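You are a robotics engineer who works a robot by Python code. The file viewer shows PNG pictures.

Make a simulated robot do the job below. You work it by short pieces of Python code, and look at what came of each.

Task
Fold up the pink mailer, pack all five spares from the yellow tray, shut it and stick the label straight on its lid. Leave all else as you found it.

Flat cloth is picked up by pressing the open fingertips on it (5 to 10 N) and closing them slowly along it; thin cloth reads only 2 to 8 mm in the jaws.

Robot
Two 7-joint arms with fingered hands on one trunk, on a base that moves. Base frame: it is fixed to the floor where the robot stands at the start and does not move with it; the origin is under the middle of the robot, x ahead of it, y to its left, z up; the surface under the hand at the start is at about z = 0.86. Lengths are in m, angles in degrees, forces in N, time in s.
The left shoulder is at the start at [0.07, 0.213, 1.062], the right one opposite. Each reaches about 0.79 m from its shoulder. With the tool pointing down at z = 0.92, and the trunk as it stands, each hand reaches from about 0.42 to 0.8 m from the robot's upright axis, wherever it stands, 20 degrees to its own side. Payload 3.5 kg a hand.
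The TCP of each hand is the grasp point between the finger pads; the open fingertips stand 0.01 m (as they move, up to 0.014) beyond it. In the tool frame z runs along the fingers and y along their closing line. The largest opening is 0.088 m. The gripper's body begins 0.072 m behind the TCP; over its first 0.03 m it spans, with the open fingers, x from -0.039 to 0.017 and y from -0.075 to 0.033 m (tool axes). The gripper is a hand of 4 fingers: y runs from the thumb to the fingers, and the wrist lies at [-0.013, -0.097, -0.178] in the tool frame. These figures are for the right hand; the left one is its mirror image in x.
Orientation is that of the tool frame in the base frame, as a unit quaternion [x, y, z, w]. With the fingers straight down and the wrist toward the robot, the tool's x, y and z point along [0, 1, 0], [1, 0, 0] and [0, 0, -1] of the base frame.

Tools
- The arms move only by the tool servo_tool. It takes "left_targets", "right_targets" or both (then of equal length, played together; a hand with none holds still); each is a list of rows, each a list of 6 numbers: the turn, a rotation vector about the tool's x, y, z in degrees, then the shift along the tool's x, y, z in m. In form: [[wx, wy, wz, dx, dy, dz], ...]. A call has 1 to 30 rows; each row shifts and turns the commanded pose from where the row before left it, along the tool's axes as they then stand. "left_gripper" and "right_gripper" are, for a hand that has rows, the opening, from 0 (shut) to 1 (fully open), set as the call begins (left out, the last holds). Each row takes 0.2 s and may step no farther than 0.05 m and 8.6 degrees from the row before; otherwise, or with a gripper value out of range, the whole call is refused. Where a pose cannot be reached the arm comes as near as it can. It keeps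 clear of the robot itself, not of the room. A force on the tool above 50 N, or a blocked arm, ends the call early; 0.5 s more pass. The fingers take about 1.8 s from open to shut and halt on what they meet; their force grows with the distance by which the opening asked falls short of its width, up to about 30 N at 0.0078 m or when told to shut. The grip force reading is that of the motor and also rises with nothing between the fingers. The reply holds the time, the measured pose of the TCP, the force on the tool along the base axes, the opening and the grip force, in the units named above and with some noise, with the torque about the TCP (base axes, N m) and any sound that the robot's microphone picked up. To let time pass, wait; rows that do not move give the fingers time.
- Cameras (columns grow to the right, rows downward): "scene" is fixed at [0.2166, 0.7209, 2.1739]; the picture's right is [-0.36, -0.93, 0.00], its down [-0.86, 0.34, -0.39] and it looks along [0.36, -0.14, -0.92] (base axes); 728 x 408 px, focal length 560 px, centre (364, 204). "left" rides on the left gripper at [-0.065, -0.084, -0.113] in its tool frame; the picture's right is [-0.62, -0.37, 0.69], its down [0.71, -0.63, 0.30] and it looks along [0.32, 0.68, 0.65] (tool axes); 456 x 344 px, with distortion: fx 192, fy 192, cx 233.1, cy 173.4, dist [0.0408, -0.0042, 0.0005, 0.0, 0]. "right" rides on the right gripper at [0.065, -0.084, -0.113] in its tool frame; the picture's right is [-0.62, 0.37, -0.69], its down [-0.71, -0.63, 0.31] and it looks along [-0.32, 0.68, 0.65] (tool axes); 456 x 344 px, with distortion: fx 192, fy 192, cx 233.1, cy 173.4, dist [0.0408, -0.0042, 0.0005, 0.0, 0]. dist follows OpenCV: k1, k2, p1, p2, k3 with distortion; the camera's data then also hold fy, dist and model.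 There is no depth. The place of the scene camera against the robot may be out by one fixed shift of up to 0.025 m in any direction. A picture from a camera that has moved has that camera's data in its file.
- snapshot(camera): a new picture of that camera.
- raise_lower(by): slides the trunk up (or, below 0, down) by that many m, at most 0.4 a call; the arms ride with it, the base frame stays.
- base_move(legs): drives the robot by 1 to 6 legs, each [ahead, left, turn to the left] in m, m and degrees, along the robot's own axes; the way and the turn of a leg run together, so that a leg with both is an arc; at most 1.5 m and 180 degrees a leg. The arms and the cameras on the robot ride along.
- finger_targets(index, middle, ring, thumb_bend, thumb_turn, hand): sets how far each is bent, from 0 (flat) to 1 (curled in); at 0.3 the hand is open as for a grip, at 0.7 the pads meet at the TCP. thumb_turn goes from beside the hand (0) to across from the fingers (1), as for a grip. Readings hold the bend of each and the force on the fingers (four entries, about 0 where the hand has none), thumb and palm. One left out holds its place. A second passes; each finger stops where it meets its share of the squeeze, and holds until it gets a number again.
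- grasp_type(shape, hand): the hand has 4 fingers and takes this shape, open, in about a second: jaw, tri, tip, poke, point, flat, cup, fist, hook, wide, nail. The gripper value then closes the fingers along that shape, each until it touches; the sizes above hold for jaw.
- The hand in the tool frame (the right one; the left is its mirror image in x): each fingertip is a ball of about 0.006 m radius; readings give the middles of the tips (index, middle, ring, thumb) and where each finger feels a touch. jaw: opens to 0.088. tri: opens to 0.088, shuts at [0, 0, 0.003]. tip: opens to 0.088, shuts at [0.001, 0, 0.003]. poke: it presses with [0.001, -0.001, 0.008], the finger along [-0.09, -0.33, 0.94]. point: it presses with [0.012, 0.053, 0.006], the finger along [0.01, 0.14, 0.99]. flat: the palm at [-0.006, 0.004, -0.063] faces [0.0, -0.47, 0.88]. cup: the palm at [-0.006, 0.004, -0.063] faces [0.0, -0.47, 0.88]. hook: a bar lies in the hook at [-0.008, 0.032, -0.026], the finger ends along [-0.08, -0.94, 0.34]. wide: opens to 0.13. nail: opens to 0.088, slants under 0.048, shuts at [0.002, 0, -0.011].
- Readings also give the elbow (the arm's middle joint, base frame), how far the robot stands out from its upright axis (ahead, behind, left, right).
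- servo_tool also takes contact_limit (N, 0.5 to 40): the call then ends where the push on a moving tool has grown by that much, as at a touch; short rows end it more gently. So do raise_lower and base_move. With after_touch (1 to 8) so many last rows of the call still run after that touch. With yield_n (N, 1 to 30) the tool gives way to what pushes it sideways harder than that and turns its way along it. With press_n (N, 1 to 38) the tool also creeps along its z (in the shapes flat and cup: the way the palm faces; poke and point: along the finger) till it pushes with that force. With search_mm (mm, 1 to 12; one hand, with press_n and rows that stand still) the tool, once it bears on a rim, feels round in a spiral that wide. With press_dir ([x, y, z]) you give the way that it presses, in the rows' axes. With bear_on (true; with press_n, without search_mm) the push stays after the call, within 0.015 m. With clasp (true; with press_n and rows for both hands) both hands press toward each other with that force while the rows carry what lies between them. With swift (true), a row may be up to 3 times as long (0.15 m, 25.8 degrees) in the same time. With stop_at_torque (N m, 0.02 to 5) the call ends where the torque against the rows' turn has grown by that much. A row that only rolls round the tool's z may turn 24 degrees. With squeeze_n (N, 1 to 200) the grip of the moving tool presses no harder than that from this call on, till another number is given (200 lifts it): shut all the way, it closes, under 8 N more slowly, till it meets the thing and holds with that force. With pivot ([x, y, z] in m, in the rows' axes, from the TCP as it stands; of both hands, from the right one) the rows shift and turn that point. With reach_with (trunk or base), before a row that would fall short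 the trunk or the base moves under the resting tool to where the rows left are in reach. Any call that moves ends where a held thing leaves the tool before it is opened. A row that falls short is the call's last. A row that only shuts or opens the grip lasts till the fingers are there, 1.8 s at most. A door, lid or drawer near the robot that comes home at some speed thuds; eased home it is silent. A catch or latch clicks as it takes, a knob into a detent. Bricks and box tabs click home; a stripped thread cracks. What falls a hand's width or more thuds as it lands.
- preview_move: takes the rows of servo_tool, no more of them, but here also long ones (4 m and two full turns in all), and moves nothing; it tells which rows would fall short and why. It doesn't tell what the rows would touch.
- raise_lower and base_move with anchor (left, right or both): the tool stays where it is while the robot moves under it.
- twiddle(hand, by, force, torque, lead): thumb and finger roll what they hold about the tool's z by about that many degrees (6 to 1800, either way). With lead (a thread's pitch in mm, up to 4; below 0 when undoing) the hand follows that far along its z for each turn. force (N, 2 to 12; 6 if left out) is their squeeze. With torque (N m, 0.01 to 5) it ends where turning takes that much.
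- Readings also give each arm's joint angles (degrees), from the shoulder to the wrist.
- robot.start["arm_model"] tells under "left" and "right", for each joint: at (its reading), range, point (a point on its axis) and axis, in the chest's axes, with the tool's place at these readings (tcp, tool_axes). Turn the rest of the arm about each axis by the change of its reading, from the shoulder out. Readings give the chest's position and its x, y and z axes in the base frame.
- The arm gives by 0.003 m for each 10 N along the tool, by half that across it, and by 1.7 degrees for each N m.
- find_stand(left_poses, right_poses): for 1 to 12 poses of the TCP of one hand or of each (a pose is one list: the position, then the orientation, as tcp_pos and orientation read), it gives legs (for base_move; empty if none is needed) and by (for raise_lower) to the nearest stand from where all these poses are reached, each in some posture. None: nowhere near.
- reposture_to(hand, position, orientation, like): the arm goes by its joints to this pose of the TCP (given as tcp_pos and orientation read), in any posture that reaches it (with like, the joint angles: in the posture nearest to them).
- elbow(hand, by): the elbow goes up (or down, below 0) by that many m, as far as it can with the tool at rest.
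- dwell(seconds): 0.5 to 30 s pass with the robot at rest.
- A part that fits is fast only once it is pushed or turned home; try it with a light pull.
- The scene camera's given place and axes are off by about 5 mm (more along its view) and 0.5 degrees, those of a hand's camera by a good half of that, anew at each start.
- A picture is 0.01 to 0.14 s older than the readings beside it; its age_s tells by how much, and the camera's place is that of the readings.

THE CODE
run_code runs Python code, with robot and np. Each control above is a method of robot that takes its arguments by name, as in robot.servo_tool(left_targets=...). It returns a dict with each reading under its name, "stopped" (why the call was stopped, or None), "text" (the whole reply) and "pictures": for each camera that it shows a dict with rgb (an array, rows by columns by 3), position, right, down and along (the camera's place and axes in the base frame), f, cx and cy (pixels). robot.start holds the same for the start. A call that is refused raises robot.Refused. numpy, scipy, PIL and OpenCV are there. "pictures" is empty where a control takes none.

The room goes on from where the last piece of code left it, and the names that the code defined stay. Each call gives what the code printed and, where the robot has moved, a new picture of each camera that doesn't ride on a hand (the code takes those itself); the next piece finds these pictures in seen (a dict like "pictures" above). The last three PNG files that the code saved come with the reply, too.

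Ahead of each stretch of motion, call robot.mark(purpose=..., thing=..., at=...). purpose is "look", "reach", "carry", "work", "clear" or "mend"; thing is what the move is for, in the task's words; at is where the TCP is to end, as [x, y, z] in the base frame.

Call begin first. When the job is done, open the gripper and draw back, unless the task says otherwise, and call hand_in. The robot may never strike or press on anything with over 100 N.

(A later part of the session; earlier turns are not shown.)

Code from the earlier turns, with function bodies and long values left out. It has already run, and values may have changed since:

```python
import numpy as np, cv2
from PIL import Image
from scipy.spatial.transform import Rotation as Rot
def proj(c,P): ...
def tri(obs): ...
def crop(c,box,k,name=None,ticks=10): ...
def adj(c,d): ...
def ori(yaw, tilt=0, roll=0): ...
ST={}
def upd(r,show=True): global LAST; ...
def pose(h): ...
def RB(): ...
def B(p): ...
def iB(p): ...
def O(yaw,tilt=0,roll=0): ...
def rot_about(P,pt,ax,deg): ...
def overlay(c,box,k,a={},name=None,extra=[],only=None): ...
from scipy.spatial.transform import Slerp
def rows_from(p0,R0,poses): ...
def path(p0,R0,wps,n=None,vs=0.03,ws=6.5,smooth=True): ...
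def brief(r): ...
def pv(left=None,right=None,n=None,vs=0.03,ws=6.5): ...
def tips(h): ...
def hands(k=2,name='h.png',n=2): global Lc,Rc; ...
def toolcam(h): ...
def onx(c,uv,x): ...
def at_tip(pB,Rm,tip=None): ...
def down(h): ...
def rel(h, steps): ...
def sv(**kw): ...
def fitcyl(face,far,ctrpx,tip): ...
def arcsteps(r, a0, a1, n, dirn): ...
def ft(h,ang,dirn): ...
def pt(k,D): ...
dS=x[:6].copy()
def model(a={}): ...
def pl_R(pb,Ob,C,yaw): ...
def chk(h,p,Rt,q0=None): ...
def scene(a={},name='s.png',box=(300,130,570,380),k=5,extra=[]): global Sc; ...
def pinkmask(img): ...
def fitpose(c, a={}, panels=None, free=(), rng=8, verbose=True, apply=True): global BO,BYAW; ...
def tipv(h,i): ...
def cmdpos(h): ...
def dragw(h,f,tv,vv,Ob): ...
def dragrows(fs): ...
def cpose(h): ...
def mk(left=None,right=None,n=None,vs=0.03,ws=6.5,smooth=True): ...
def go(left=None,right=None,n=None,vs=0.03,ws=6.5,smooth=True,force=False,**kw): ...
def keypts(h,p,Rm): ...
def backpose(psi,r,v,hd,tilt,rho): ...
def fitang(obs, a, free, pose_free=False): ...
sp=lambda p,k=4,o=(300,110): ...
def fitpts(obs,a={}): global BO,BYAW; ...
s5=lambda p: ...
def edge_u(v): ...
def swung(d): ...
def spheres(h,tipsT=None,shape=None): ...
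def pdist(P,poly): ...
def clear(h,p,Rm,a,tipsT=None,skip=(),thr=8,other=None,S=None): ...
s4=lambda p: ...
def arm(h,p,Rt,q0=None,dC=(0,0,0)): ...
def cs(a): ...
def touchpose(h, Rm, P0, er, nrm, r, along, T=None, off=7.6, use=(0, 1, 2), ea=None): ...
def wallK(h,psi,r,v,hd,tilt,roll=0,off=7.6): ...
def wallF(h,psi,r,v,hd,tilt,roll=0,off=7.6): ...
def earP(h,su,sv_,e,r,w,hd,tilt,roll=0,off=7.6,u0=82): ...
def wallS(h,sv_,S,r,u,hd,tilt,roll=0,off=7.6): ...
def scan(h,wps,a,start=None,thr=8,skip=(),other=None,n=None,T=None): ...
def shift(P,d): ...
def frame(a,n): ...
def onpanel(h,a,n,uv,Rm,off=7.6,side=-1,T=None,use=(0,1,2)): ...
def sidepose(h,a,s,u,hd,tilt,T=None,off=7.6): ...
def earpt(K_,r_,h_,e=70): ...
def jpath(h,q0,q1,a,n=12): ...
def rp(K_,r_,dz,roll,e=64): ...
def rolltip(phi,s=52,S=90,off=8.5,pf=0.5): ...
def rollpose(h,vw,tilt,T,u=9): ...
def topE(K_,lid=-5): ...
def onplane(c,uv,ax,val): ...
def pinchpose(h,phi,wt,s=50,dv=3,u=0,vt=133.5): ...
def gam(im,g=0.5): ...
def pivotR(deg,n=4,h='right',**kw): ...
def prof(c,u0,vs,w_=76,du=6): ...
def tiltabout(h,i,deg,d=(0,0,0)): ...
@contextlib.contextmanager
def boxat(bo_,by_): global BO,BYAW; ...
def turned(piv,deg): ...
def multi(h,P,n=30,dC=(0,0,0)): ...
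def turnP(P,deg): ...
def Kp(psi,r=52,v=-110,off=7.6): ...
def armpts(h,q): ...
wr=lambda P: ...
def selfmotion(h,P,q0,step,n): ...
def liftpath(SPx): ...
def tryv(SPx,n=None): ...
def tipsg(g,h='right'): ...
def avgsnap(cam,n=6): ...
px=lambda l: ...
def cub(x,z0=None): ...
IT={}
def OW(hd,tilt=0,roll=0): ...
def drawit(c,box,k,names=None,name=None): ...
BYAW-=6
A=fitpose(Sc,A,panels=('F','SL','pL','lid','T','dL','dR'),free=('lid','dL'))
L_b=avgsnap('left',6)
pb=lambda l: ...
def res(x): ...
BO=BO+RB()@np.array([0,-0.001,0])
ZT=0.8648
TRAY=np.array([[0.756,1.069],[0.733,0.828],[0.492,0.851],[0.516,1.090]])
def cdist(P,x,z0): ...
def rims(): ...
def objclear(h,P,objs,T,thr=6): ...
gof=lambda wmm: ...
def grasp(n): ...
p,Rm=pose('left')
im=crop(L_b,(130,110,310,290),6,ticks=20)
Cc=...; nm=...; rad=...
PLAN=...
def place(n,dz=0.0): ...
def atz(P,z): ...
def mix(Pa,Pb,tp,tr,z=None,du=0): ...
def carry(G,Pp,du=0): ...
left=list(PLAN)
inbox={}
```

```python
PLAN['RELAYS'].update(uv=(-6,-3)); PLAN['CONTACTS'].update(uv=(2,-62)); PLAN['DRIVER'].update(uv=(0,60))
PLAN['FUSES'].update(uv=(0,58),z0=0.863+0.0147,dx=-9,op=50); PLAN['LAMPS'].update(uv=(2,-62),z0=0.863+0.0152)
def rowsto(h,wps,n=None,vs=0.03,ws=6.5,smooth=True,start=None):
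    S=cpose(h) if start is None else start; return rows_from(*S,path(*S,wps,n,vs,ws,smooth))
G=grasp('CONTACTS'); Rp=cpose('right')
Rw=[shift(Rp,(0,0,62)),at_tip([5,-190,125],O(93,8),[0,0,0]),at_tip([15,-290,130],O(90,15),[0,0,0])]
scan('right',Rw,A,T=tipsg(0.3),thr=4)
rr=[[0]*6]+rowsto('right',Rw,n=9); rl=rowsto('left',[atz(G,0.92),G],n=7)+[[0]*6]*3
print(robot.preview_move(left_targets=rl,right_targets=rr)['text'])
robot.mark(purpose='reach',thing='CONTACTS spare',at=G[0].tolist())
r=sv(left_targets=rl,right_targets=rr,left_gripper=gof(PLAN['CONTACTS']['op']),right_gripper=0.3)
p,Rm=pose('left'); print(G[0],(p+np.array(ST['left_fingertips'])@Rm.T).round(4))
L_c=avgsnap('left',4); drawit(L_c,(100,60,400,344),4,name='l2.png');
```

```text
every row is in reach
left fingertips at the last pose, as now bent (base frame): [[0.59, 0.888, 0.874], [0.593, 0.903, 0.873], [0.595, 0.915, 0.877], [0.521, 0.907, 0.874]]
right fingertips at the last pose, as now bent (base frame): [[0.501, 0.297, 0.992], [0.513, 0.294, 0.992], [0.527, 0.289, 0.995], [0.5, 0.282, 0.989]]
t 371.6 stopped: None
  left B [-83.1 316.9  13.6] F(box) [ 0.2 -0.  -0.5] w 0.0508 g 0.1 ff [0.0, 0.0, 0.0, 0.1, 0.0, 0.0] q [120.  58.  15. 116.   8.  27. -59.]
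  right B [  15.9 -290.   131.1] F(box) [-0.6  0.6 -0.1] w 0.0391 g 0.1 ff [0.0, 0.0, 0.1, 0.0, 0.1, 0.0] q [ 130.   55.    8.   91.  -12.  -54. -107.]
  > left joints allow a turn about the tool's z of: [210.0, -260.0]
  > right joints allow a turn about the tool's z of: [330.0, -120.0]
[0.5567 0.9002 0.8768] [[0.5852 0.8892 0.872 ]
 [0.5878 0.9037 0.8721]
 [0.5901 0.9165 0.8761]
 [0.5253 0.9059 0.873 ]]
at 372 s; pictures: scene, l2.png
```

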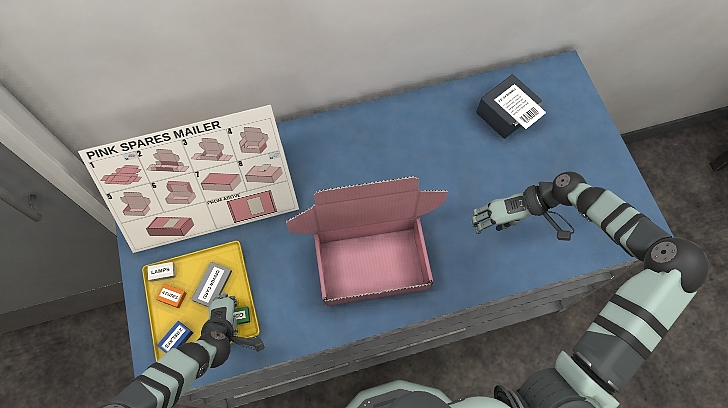

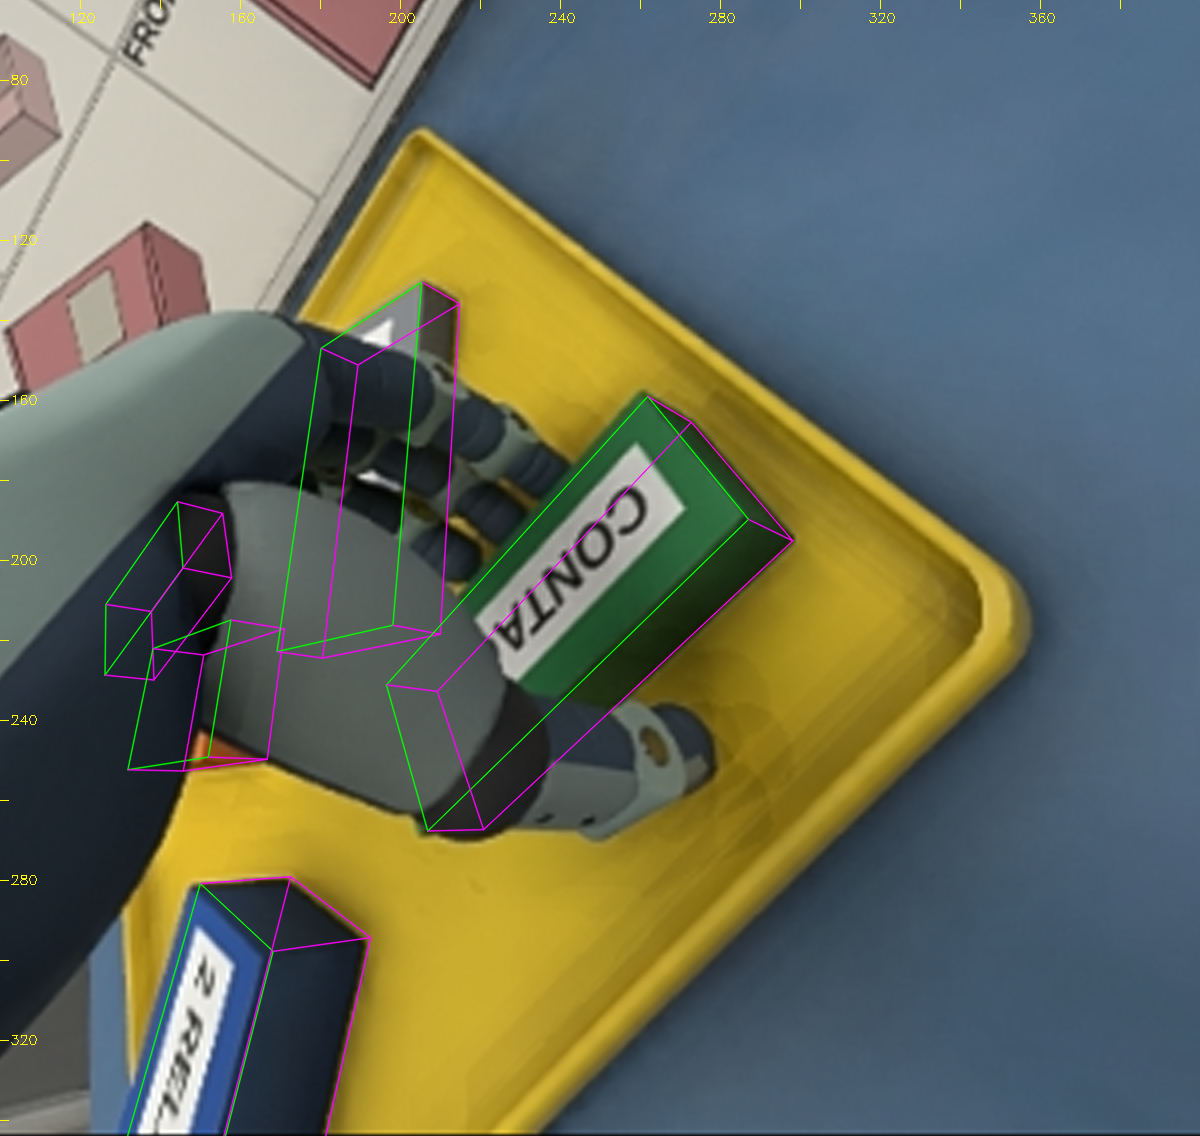

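```python
Sc=adj(avgsnap('scene',6),dS); bo0,by0=BO.copy(),BYAW
BO=BO+RB()@np.array([0,-0.02,0])
A=fitpose(Sc,A,panels=('F','SL','pL','SR','pR','lid','T','dL','dR'),free=('lid','dL'))
print((BO-bo0).round(4),BYAW-by0)
overlay(Sc,(275,165,460,315),7,A,name='s.png')
Rc=avgsnap('right',3); overlay(Rc,(110,0,456,300),4,A,name='r.png');
```

```text
fit [-0.2  0.2  1.1  0.7 17.6] n 212 med 0.5
BO [0.5543 0.5533 0.863 ] yaw -12.94
[-0.005  -0.0192  0.    ] 1.1002963824316225
at 372 s; pictures: s.png, r.png
```

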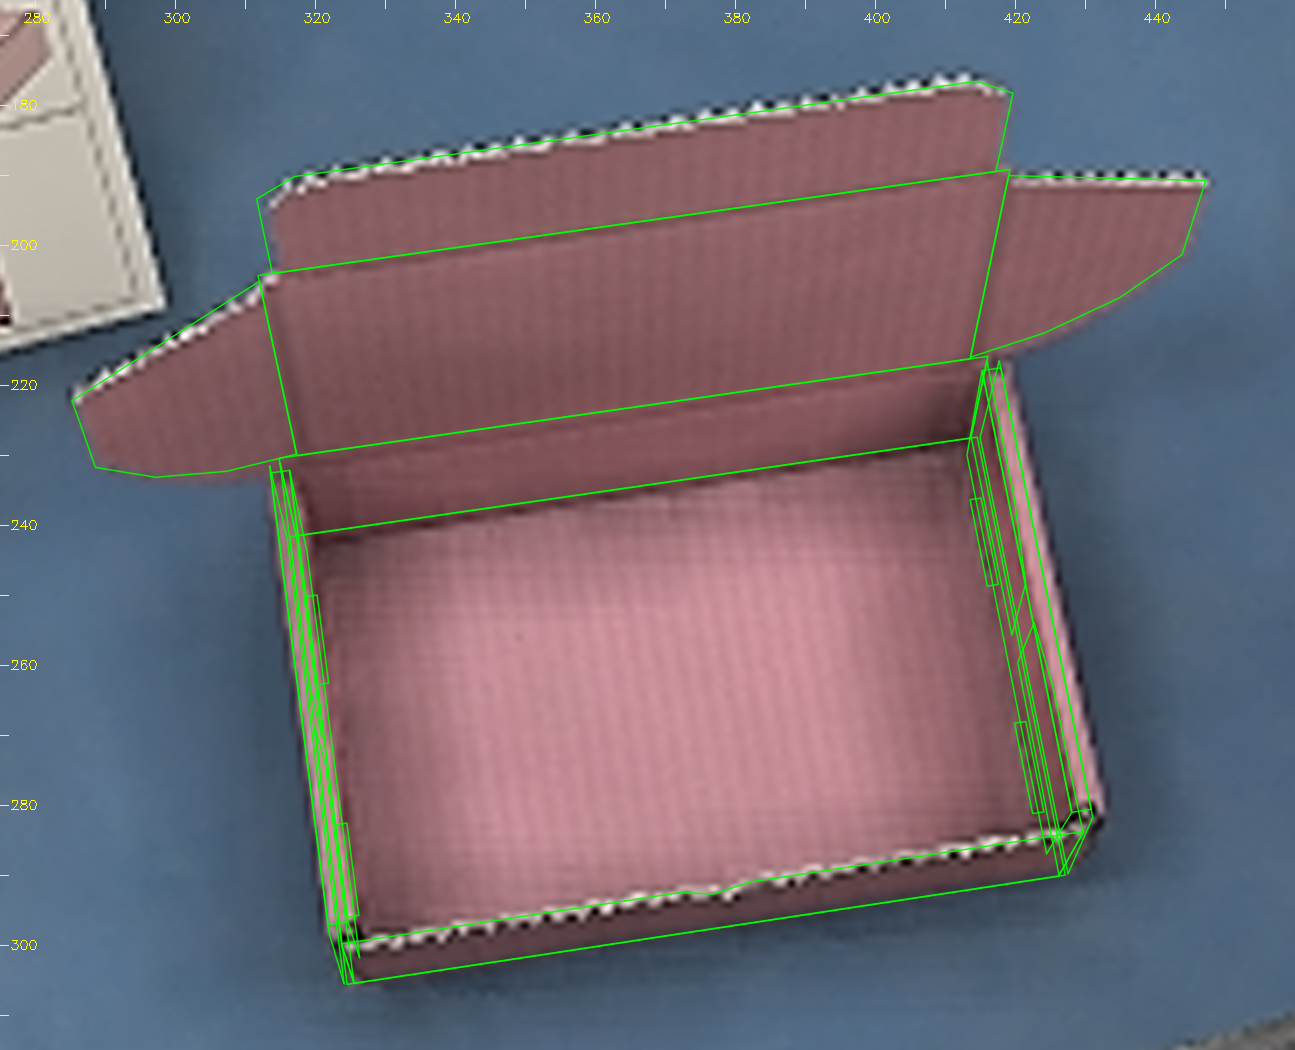

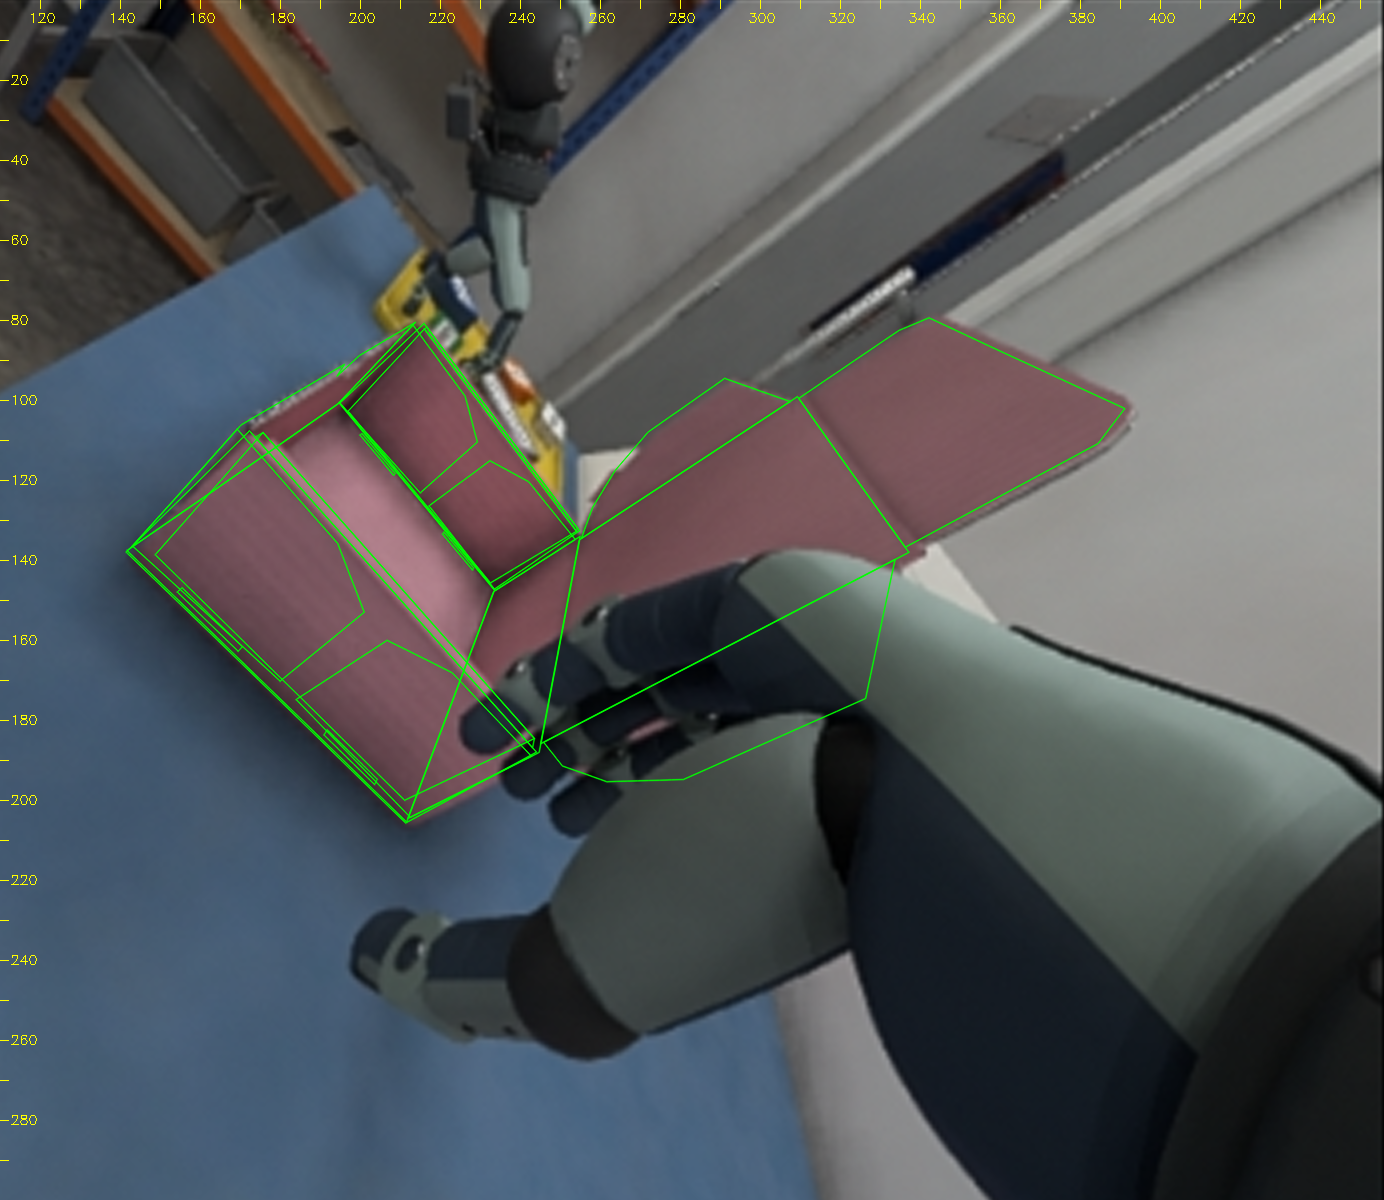

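```python
BO=BO+RB()@np.array([0,-0.001,0])
def segrows(S,segs):
    P=[]; cur=S
    for W,n in segs:
        if n is None: n=len(path(*cur,[W],None,0.04,7.5,False))
        P+=path(*cur,[W],n,smooth=False); cur=W
    return rows_from(*S,P)
def carry2(G,Pp,du=0):
    return [(atz(G,G[0][2]+0.012),1),(atz(G,G[0][2]+0.042),1),(mix(G,Pp,0.08,0.12,0.958,du*0.3),None),(mix(G,Pp,0.45,0.55,0.99,du),None),(mix(G,Pp,0.85,0.93,0.99,du*0.4),None),(mix(G,Pp,0.97,1,0.978),2),(atz(Pp,0.955),1),(atz(Pp,Pp[0][2]+0.016),3),(atz(Pp,Pp[0][2]+0.005),1),(Pp,1)]
robot.mark(purpose='reach',thing='CONTACTS spare',at=G[0].tolist())
r=sv(left_targets=[[0]*6],left_gripper=0.0,squeeze_n=10)
L_c=avgsnap('left',3); drawit(L_c,(160,120,340,300),6,names=['CONTACTS'],name='l2.png'); print(np.array(ST['left_fingertips']))
rows=segrows(cpose('left'),carry2(G,place('CONTACTS'))); print(len(rows),robot.preview_move(left_targets=rows)['text'])
```

```text
t 373.3 stopped: None
  left B [-76.3 339.4  13.5] F(box) [-0.3 -0.5  0. ] w 0.0294 g 9.7 ff [5.6, 3.1, 1.8, 0.0, 10.2, 0.0] q [120.  58.  15. 116.   8.  27. -59.]
  right B [  10.9 -269.4  131.1] F(box) [ 0.4 -0.2  0. ] w 0.0391 g 0.0 ff [0.0, 0.0, 0.0, 0.0, 0.1, 0.0] q [ 131.   55.    8.   92.  -12.  -54. -107.]
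  > left joints allow a turn about the tool's z of: [210.0, -260.0]
[[-0.0049  0.0184  0.0025]
 [ 0.0089  0.0187  0.0024]
 [ 0.0229  0.0176 -0.0004]
 [-0.0012 -0.024   0.0012]]
23 every row is in reach
left fingertips at the last pose, as now bent (base frame): [[0.528, 0.475, 0.871], [0.541, 0.472, 0.871], [0.555, 0.47, 0.874], [0.541, 0.516, 0.872]]
at 373 s; pictures: scene, l2.png
```

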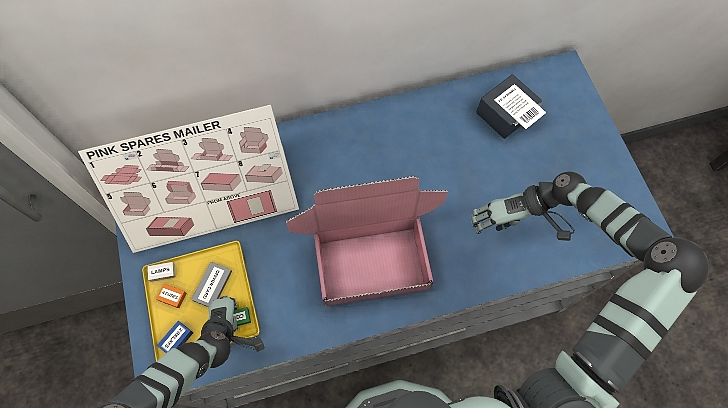

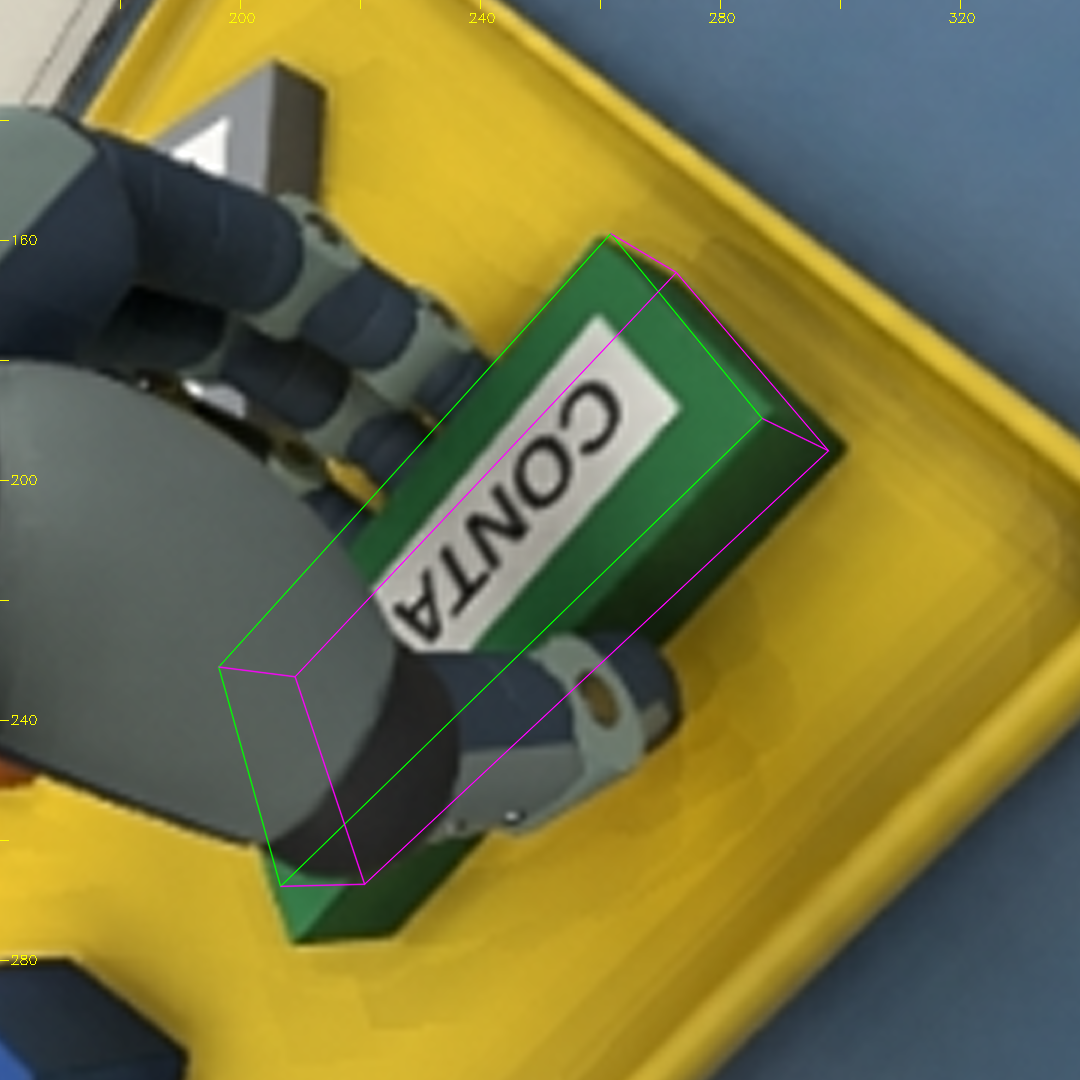

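```python
def place(n,dz=0.0,dh=-3):
    p=PLAN[n]; Rm=O(-90+dh,p['tilt']); c=B([p['uv'][0]+p['dx'],p['uv'][1],0]); c[2]=p['zc']-ZT+p['z0']+dz
    return (c-Rm@np.array([0,0,0.003]),Rm)
Pp=place('CONTACTS',0.0003)
robot.mark(purpose='carry',thing='CONTACTS spare',at=Pp[0].tolist())
r=sv(left_targets=segrows(cpose('left'),carry2(G,Pp)))
print(tips('left').round(1)); hands(); scene(A,box=(275,165,460,315),k=6)
```

```text
t 378.8 stopped: None
  left B [ -4.3 -61.6  11.8] F(box) [-0.5 -1.1  0.8] w 0.0277 g 10.1 ff [5.2, 3.5, 1.9, 0.1, 10.0, 0.0] q [ 98.  -4.  38.  72.  -0. -28. -91.]
  right B [  11.6 -269.8  129.8] F(box) [-1.   0.5  0.2] w 0.0391 g 0.0 ff [0.1, 0.1, 0.1, 0.1, 0.0, 0.1] q [ 131.   56.    9.   92.   -8.  -53. -109.]
  > left joints allow a turn about the tool's z of: [50.0, -120.0]
[[-10.1 -79.8   9.4]
 [  3.7 -81.3   7.3]
 [ 17.7 -80.4  12.3]
 [ -3.4 -37.5   8.5]]
at 379 s; pictures: scene, h.png, s.png
```

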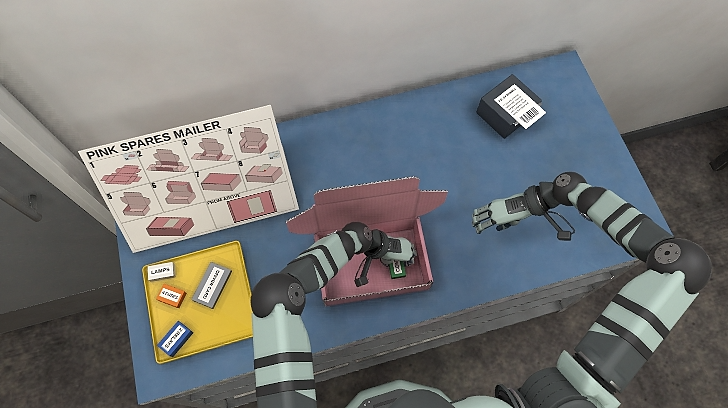

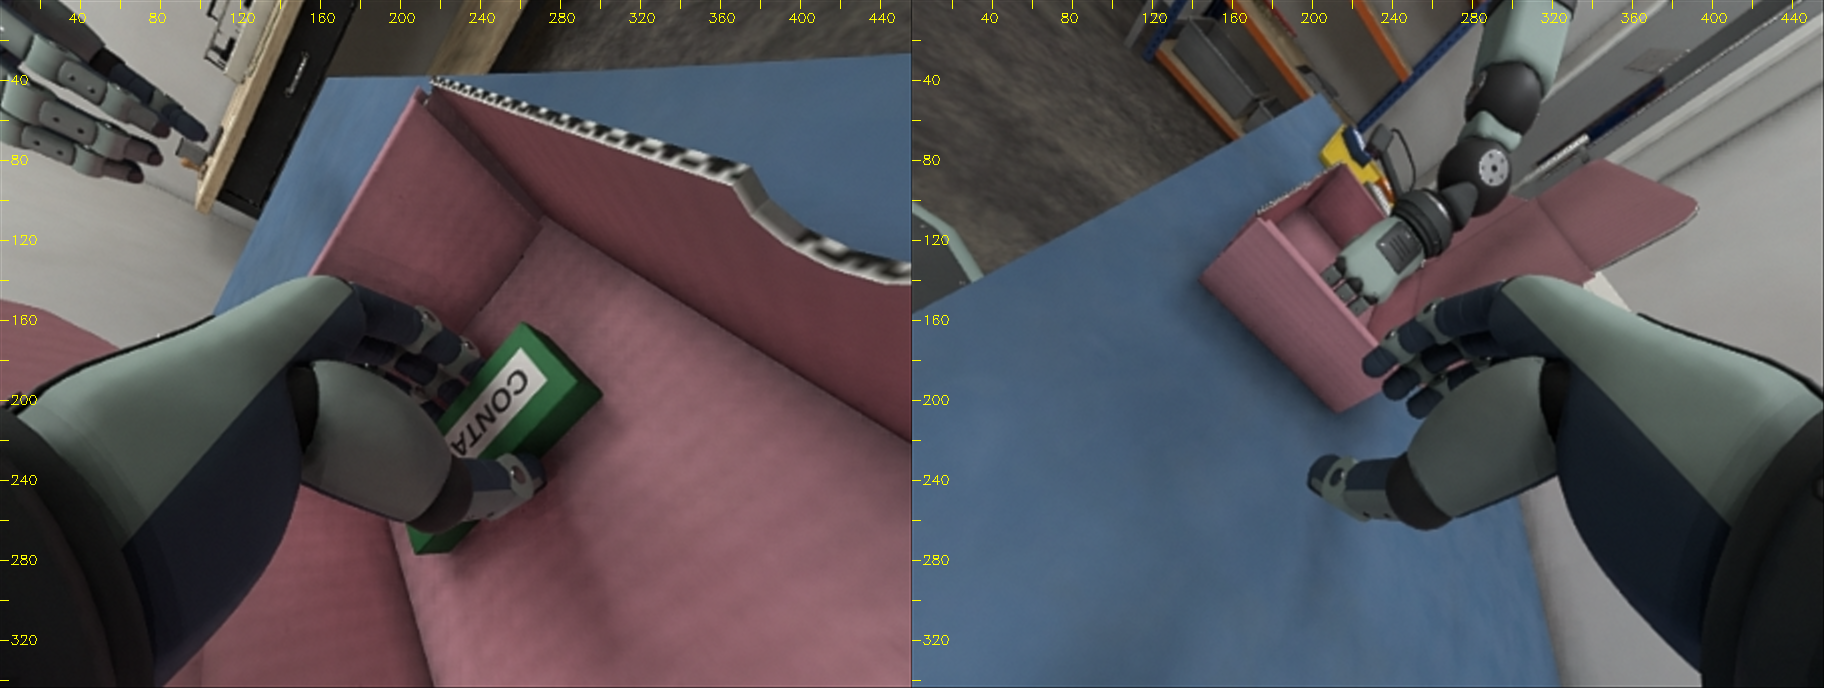

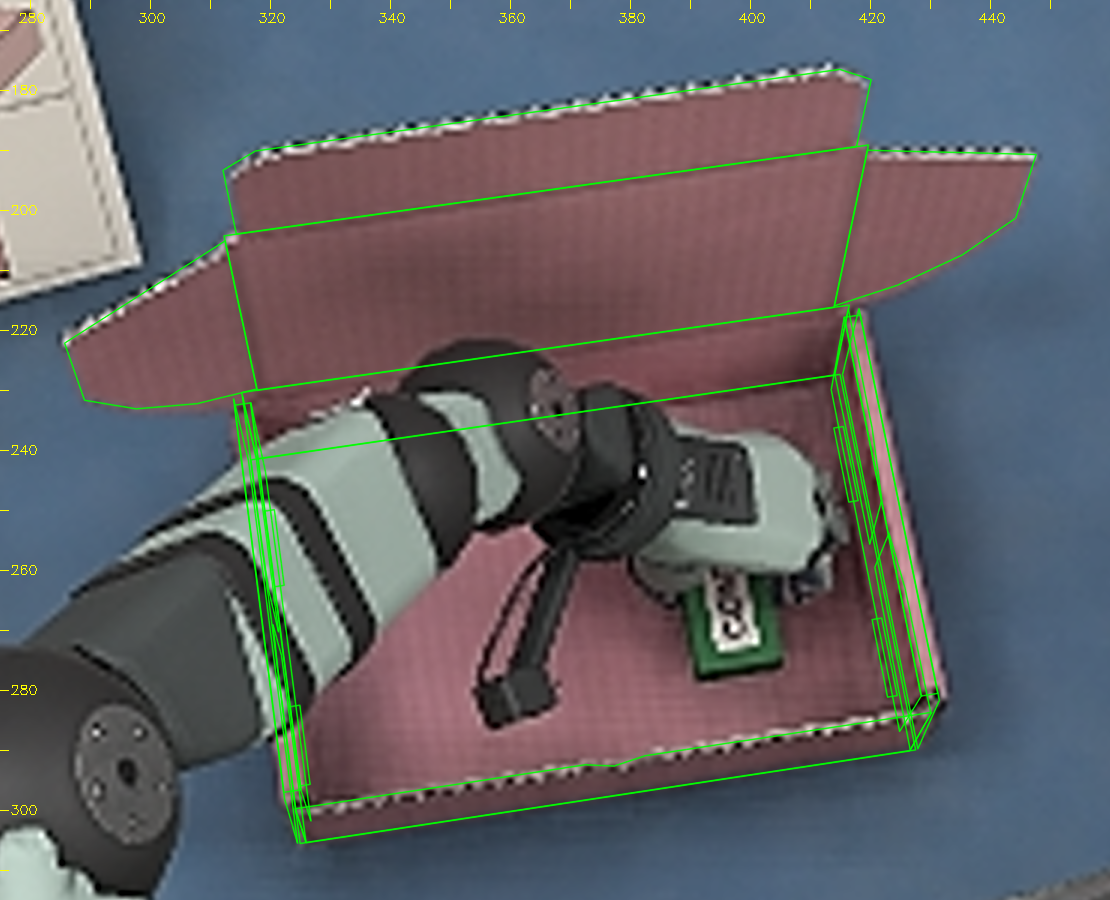

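```python
def back2(Pp,G,zh=0.94):
    return [(Pp,2),(atz(Pp,Pp[0][2]+0.015),1),(atz(Pp,0.955),2),(mix(Pp,G,0.04,0.02,0.985),1),(mix(Pp,G,0.2,0.15,0.995),None),(mix(Pp,G,0.55,0.55,0.99),None),(mix(Pp,G,0.92,0.95,zh+0.015),None),(atz(G,zh),2)]
def gonext(nprev,n,du=0):
    global G
    Pp=cpose('left'); G=grasp(n); segs=back2(Pp,G)
    scan('left',[s[0] for s in segs[2:]],A,start=segs[1][0],T=tipsg(gof(IT[nprev][4]+8),'left'),thr=5,skip=('base',))
    rows=segrows(Pp,segs); t=robot.preview_move(left_targets=rows)['text']; print(len(rows),t[:60])
    assert 'every row' in t
    robot.mark(purpose='reach',thing=n+' spare',at=G[0].tolist())
    return sv(left_targets=rows,left_gripper=gof(IT[nprev][4]+8))
r=gonext('CONTACTS','DRIVER')
L_d=avgsnap('left',4); drawit(L_d,(100,80,400,344),4,names=['DRIVER','RELAYS','FUSES','LAMPS'],name='l2.png'); scene(A,box=(275,165,460,315),k=6)
```

```text
l 0 {'pR:f1': 4, 'IR:f1': 4}
29 every row is in reach
left fingertips at the last pose, as n
t 386.5 stopped: None
  left B [ 13.8 380.2  79.1] F(box) [ 0.4 -0.4  0.2] w 0.0428 g 0.1 ff [0.1, 0.0, 0.1, 0.0, 0.1, 0.0] q [116.  28.  31.  94.  58.  14.  24.]
  right B [  10.7 -270.3  131.4] F(box) [-0.1  0.2 -1.4] w 0.0391 g 0.1 ff [0.0, 0.1, 0.0, 0.1, 0.1, 0.1] q [ 131.   56.    9.   92.   -9.  -54. -109.]
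  > left joints allow a turn about the tool's z of: [180.0, -60.0]
at 387 s; pictures: scene, l2.png, s.png
```

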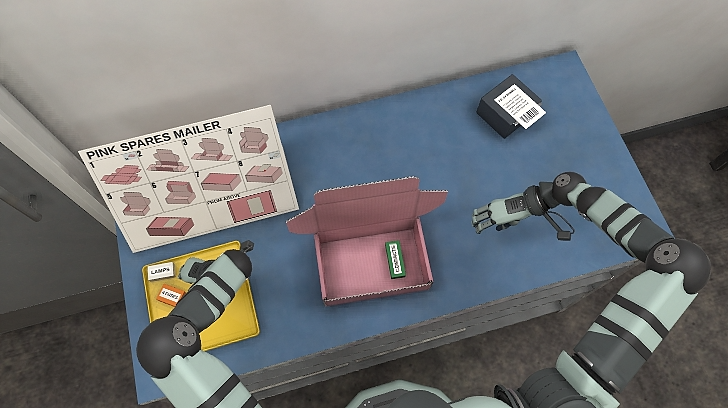

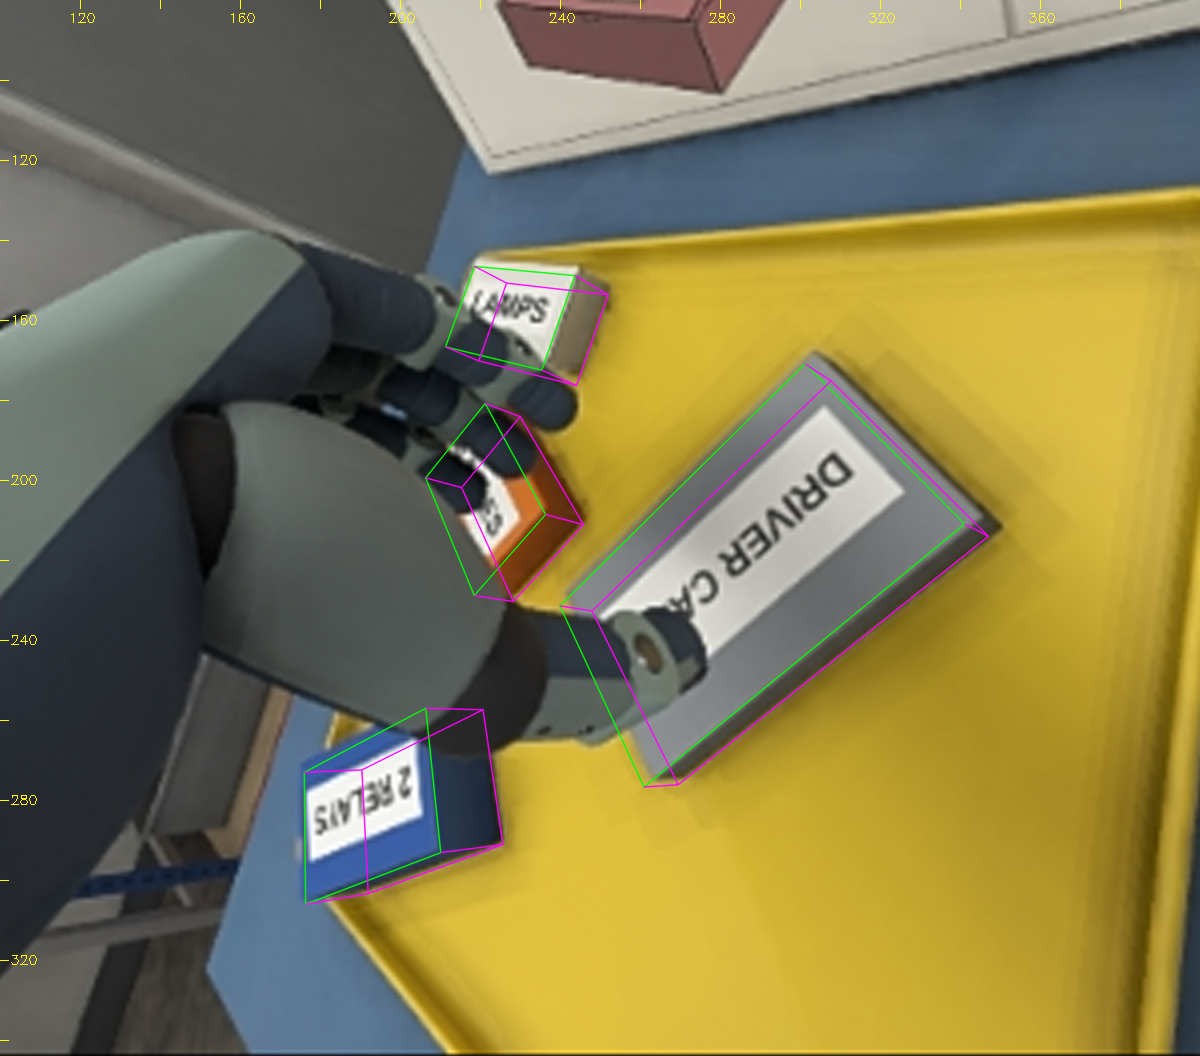

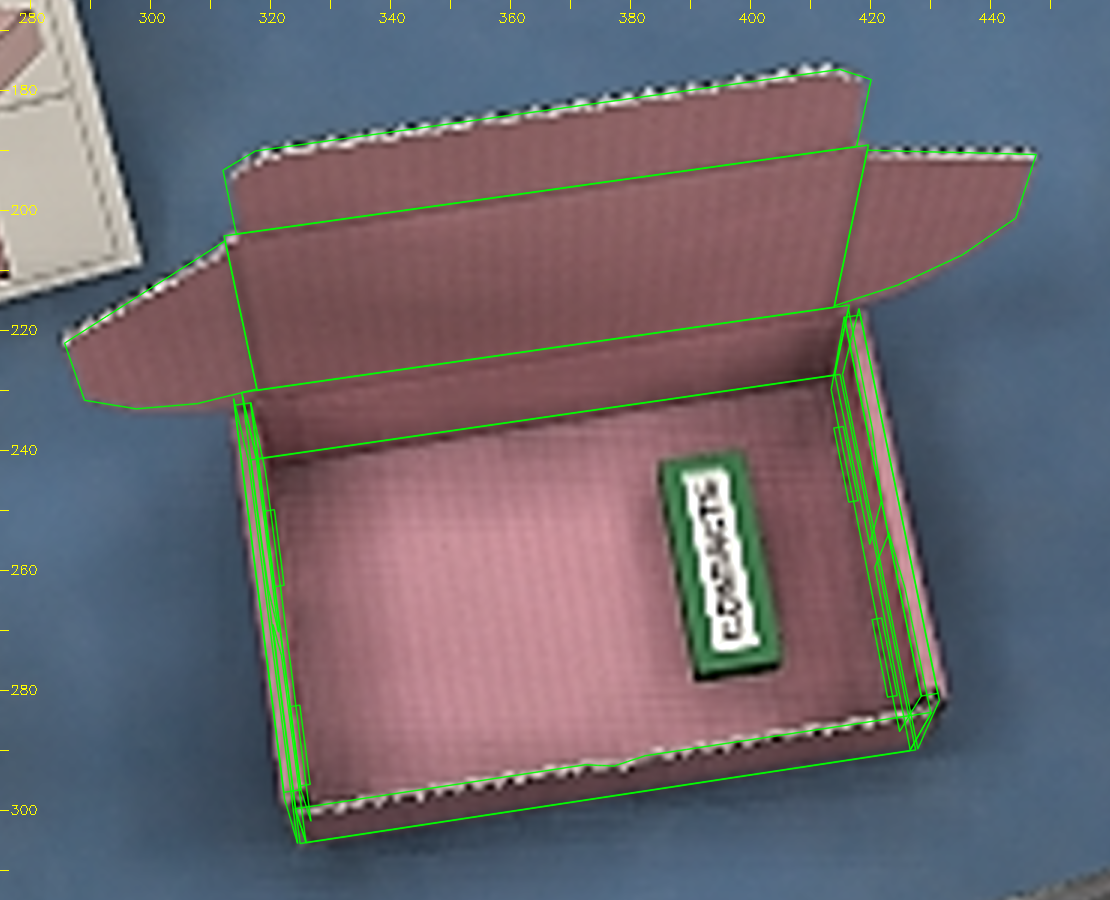

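```python
IT['DRIVER'][:2]+=[0.0012,-0.0008]; PLAN['DRIVER']['op']=70
def pick(n):
    global G,L_c
    G=grasp(n); robot.mark(purpose='reach',thing=n+' spare',at=G[0].tolist())
    r=sv(left_targets=segrows(cpose('left'),[(atz(G,G[0][2]+0.045),1),(atz(G,G[0][2]+0.012),2),(atz(G,G[0][2]+0.003),1),(G,1)]),left_gripper=gof(PLAN[n]['op']))
    p,Rm=pose('left'); print((p-G[0]).round(4),(p+np.array(ST['left_fingertips'])@Rm.T)[:,2].round(4))
    if r['stopped'] or max(ST['left_finger forces'])>1.5: print('touch'); return False
    r=sv(left_targets=[[0]*6],left_gripper=0.0,squeeze_n=10); print(np.array(ST['left_fingertips']))
    L_c=avgsnap('left',3); drawit(L_c,(150,110,350,320),5,names=[n],name='l2.png'); return True
pick('DRIVER')
```

```text
t 387.8 stopped: None
  left B [ 14.4 379.3  13.5] F(box) [-0.2 -0.7  0.1] w 0.071 g 0.1 ff [0.0, 0.0, 0.0, 0.0, 0.1, 0.1] q [106.  26.  30.  88.  52.  18.  25.]
  right B [  10.7 -270.3  131.3] F(box) [ 0.7  0.7 -0.3] w 0.0391 g 0.0 ff [0.0, 0.0, 0.0, 0.0, 0.0, 0.0] q [ 131.   56.    9.   92.   -9.  -54. -109.]
  > left joints allow a turn about the tool's z of: [160.0, -50.0]
[ 0.0004 -0.0001 -0.0001] [0.872  0.8723 0.8757 0.8736]
t 389.1 stopped: None
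  left B [ 14.5 379.2  13.9] F(box) [-0.9 -0.2 -0.2] w 0.0524 g 10.2 ff [1.8, 1.4, 0.9, 0.0, 4.2, 0.0] q [106.  26.  30.  88.  52.  18.  25.]
  right B [  10.6 -270.4  131.3] F(box) [-0.1 -0.2  0.8] w 0.0391 g 0.0 ff [0.0, 0.1, 0.1, 0.0, 0.0, 0.0] q [ 131.   56.    9.   92.   -9.  -54. -109.]
  > left joints allow a turn about the tool's z of: [160.0, -50.0]
[[-0.0044  0.0308  0.0039]
 [ 0.0097  0.0316  0.0027]
 [ 0.0234  0.0309  0.0006]
 [ 0.0003 -0.0325  0.0027]]
at 389 s; pictures: scene, l2.png
```

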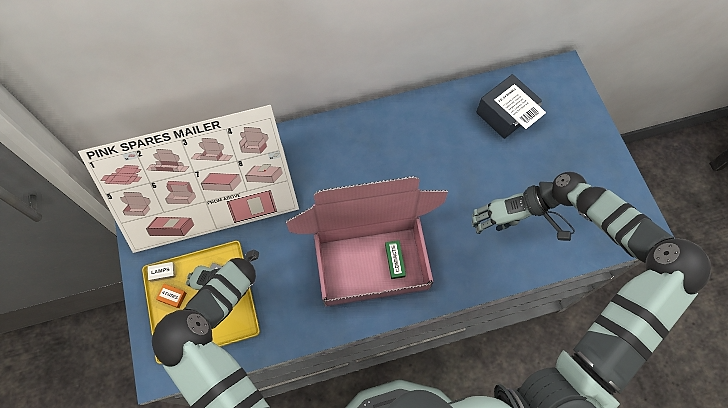

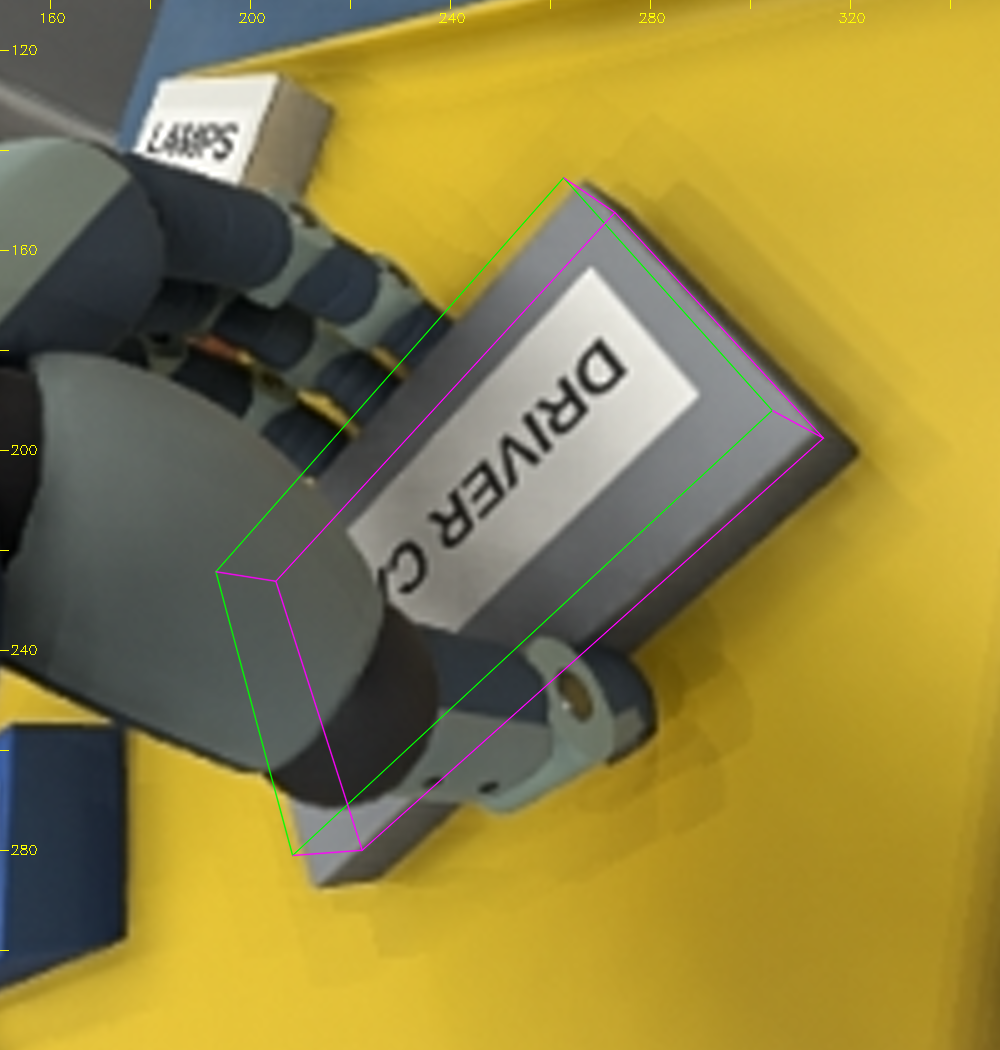

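```python
def bring(n,dh=-2,du=-15,dz=0.0003):
    global Pp
    Pp=place(n,dz,dh); segs=carry2(G,Pp,du)
    scan('left',[s[0] for s in segs],A,thr=5,skip=('base',))
    rows=segrows(cpose('left'),segs); t=robot.preview_move(left_targets=rows)['text']; print(len(rows),t[:60])
    assert 'every row' in t
    robot.mark(purpose='carry',thing=n+' spare',at=Pp[0].tolist())
    r=sv(left_targets=rows); print(tips('left').round(1)); hands(); scene(A,box=(275,165,460,315),k=5)
bring('DRIVER',dh=-1,du=-25)
```

```text
l 37 {'bench:f0': 5}
30 every row is in reach
left fingertips at the last pose, as n
t 395.7 stopped: None
  left B [-4.1 59.6 12.9] F(box) [0.  0.4 2. ] w 0.0498 g 9.7 ff [4.4, 3.3, 1.4, 0.0, 9.2, 0.0] q [ 102.   12.   33.   81.   -2.  -30. -100.]
  right B [  10.5 -270.6  131.3] F(box) [ 0.3  0.1 -0.1] w 0.0391 g 0.1 ff [0.0, 0.1, 0.0, 0.1, 0.1, 0.1] q [ 131.   56.    9.   92.   -8.  -54. -109.]
  > left joints allow a turn about the tool's z of: [120.0, -160.0]
[[-11.1  28.7   9.5]
 [  5.   27.8  10.2]
 [ 18.7  28.3  12.4]
 [ -3.5  91.8  10.3]]
at 396 s; pictures: scene, h.png, s.png
```

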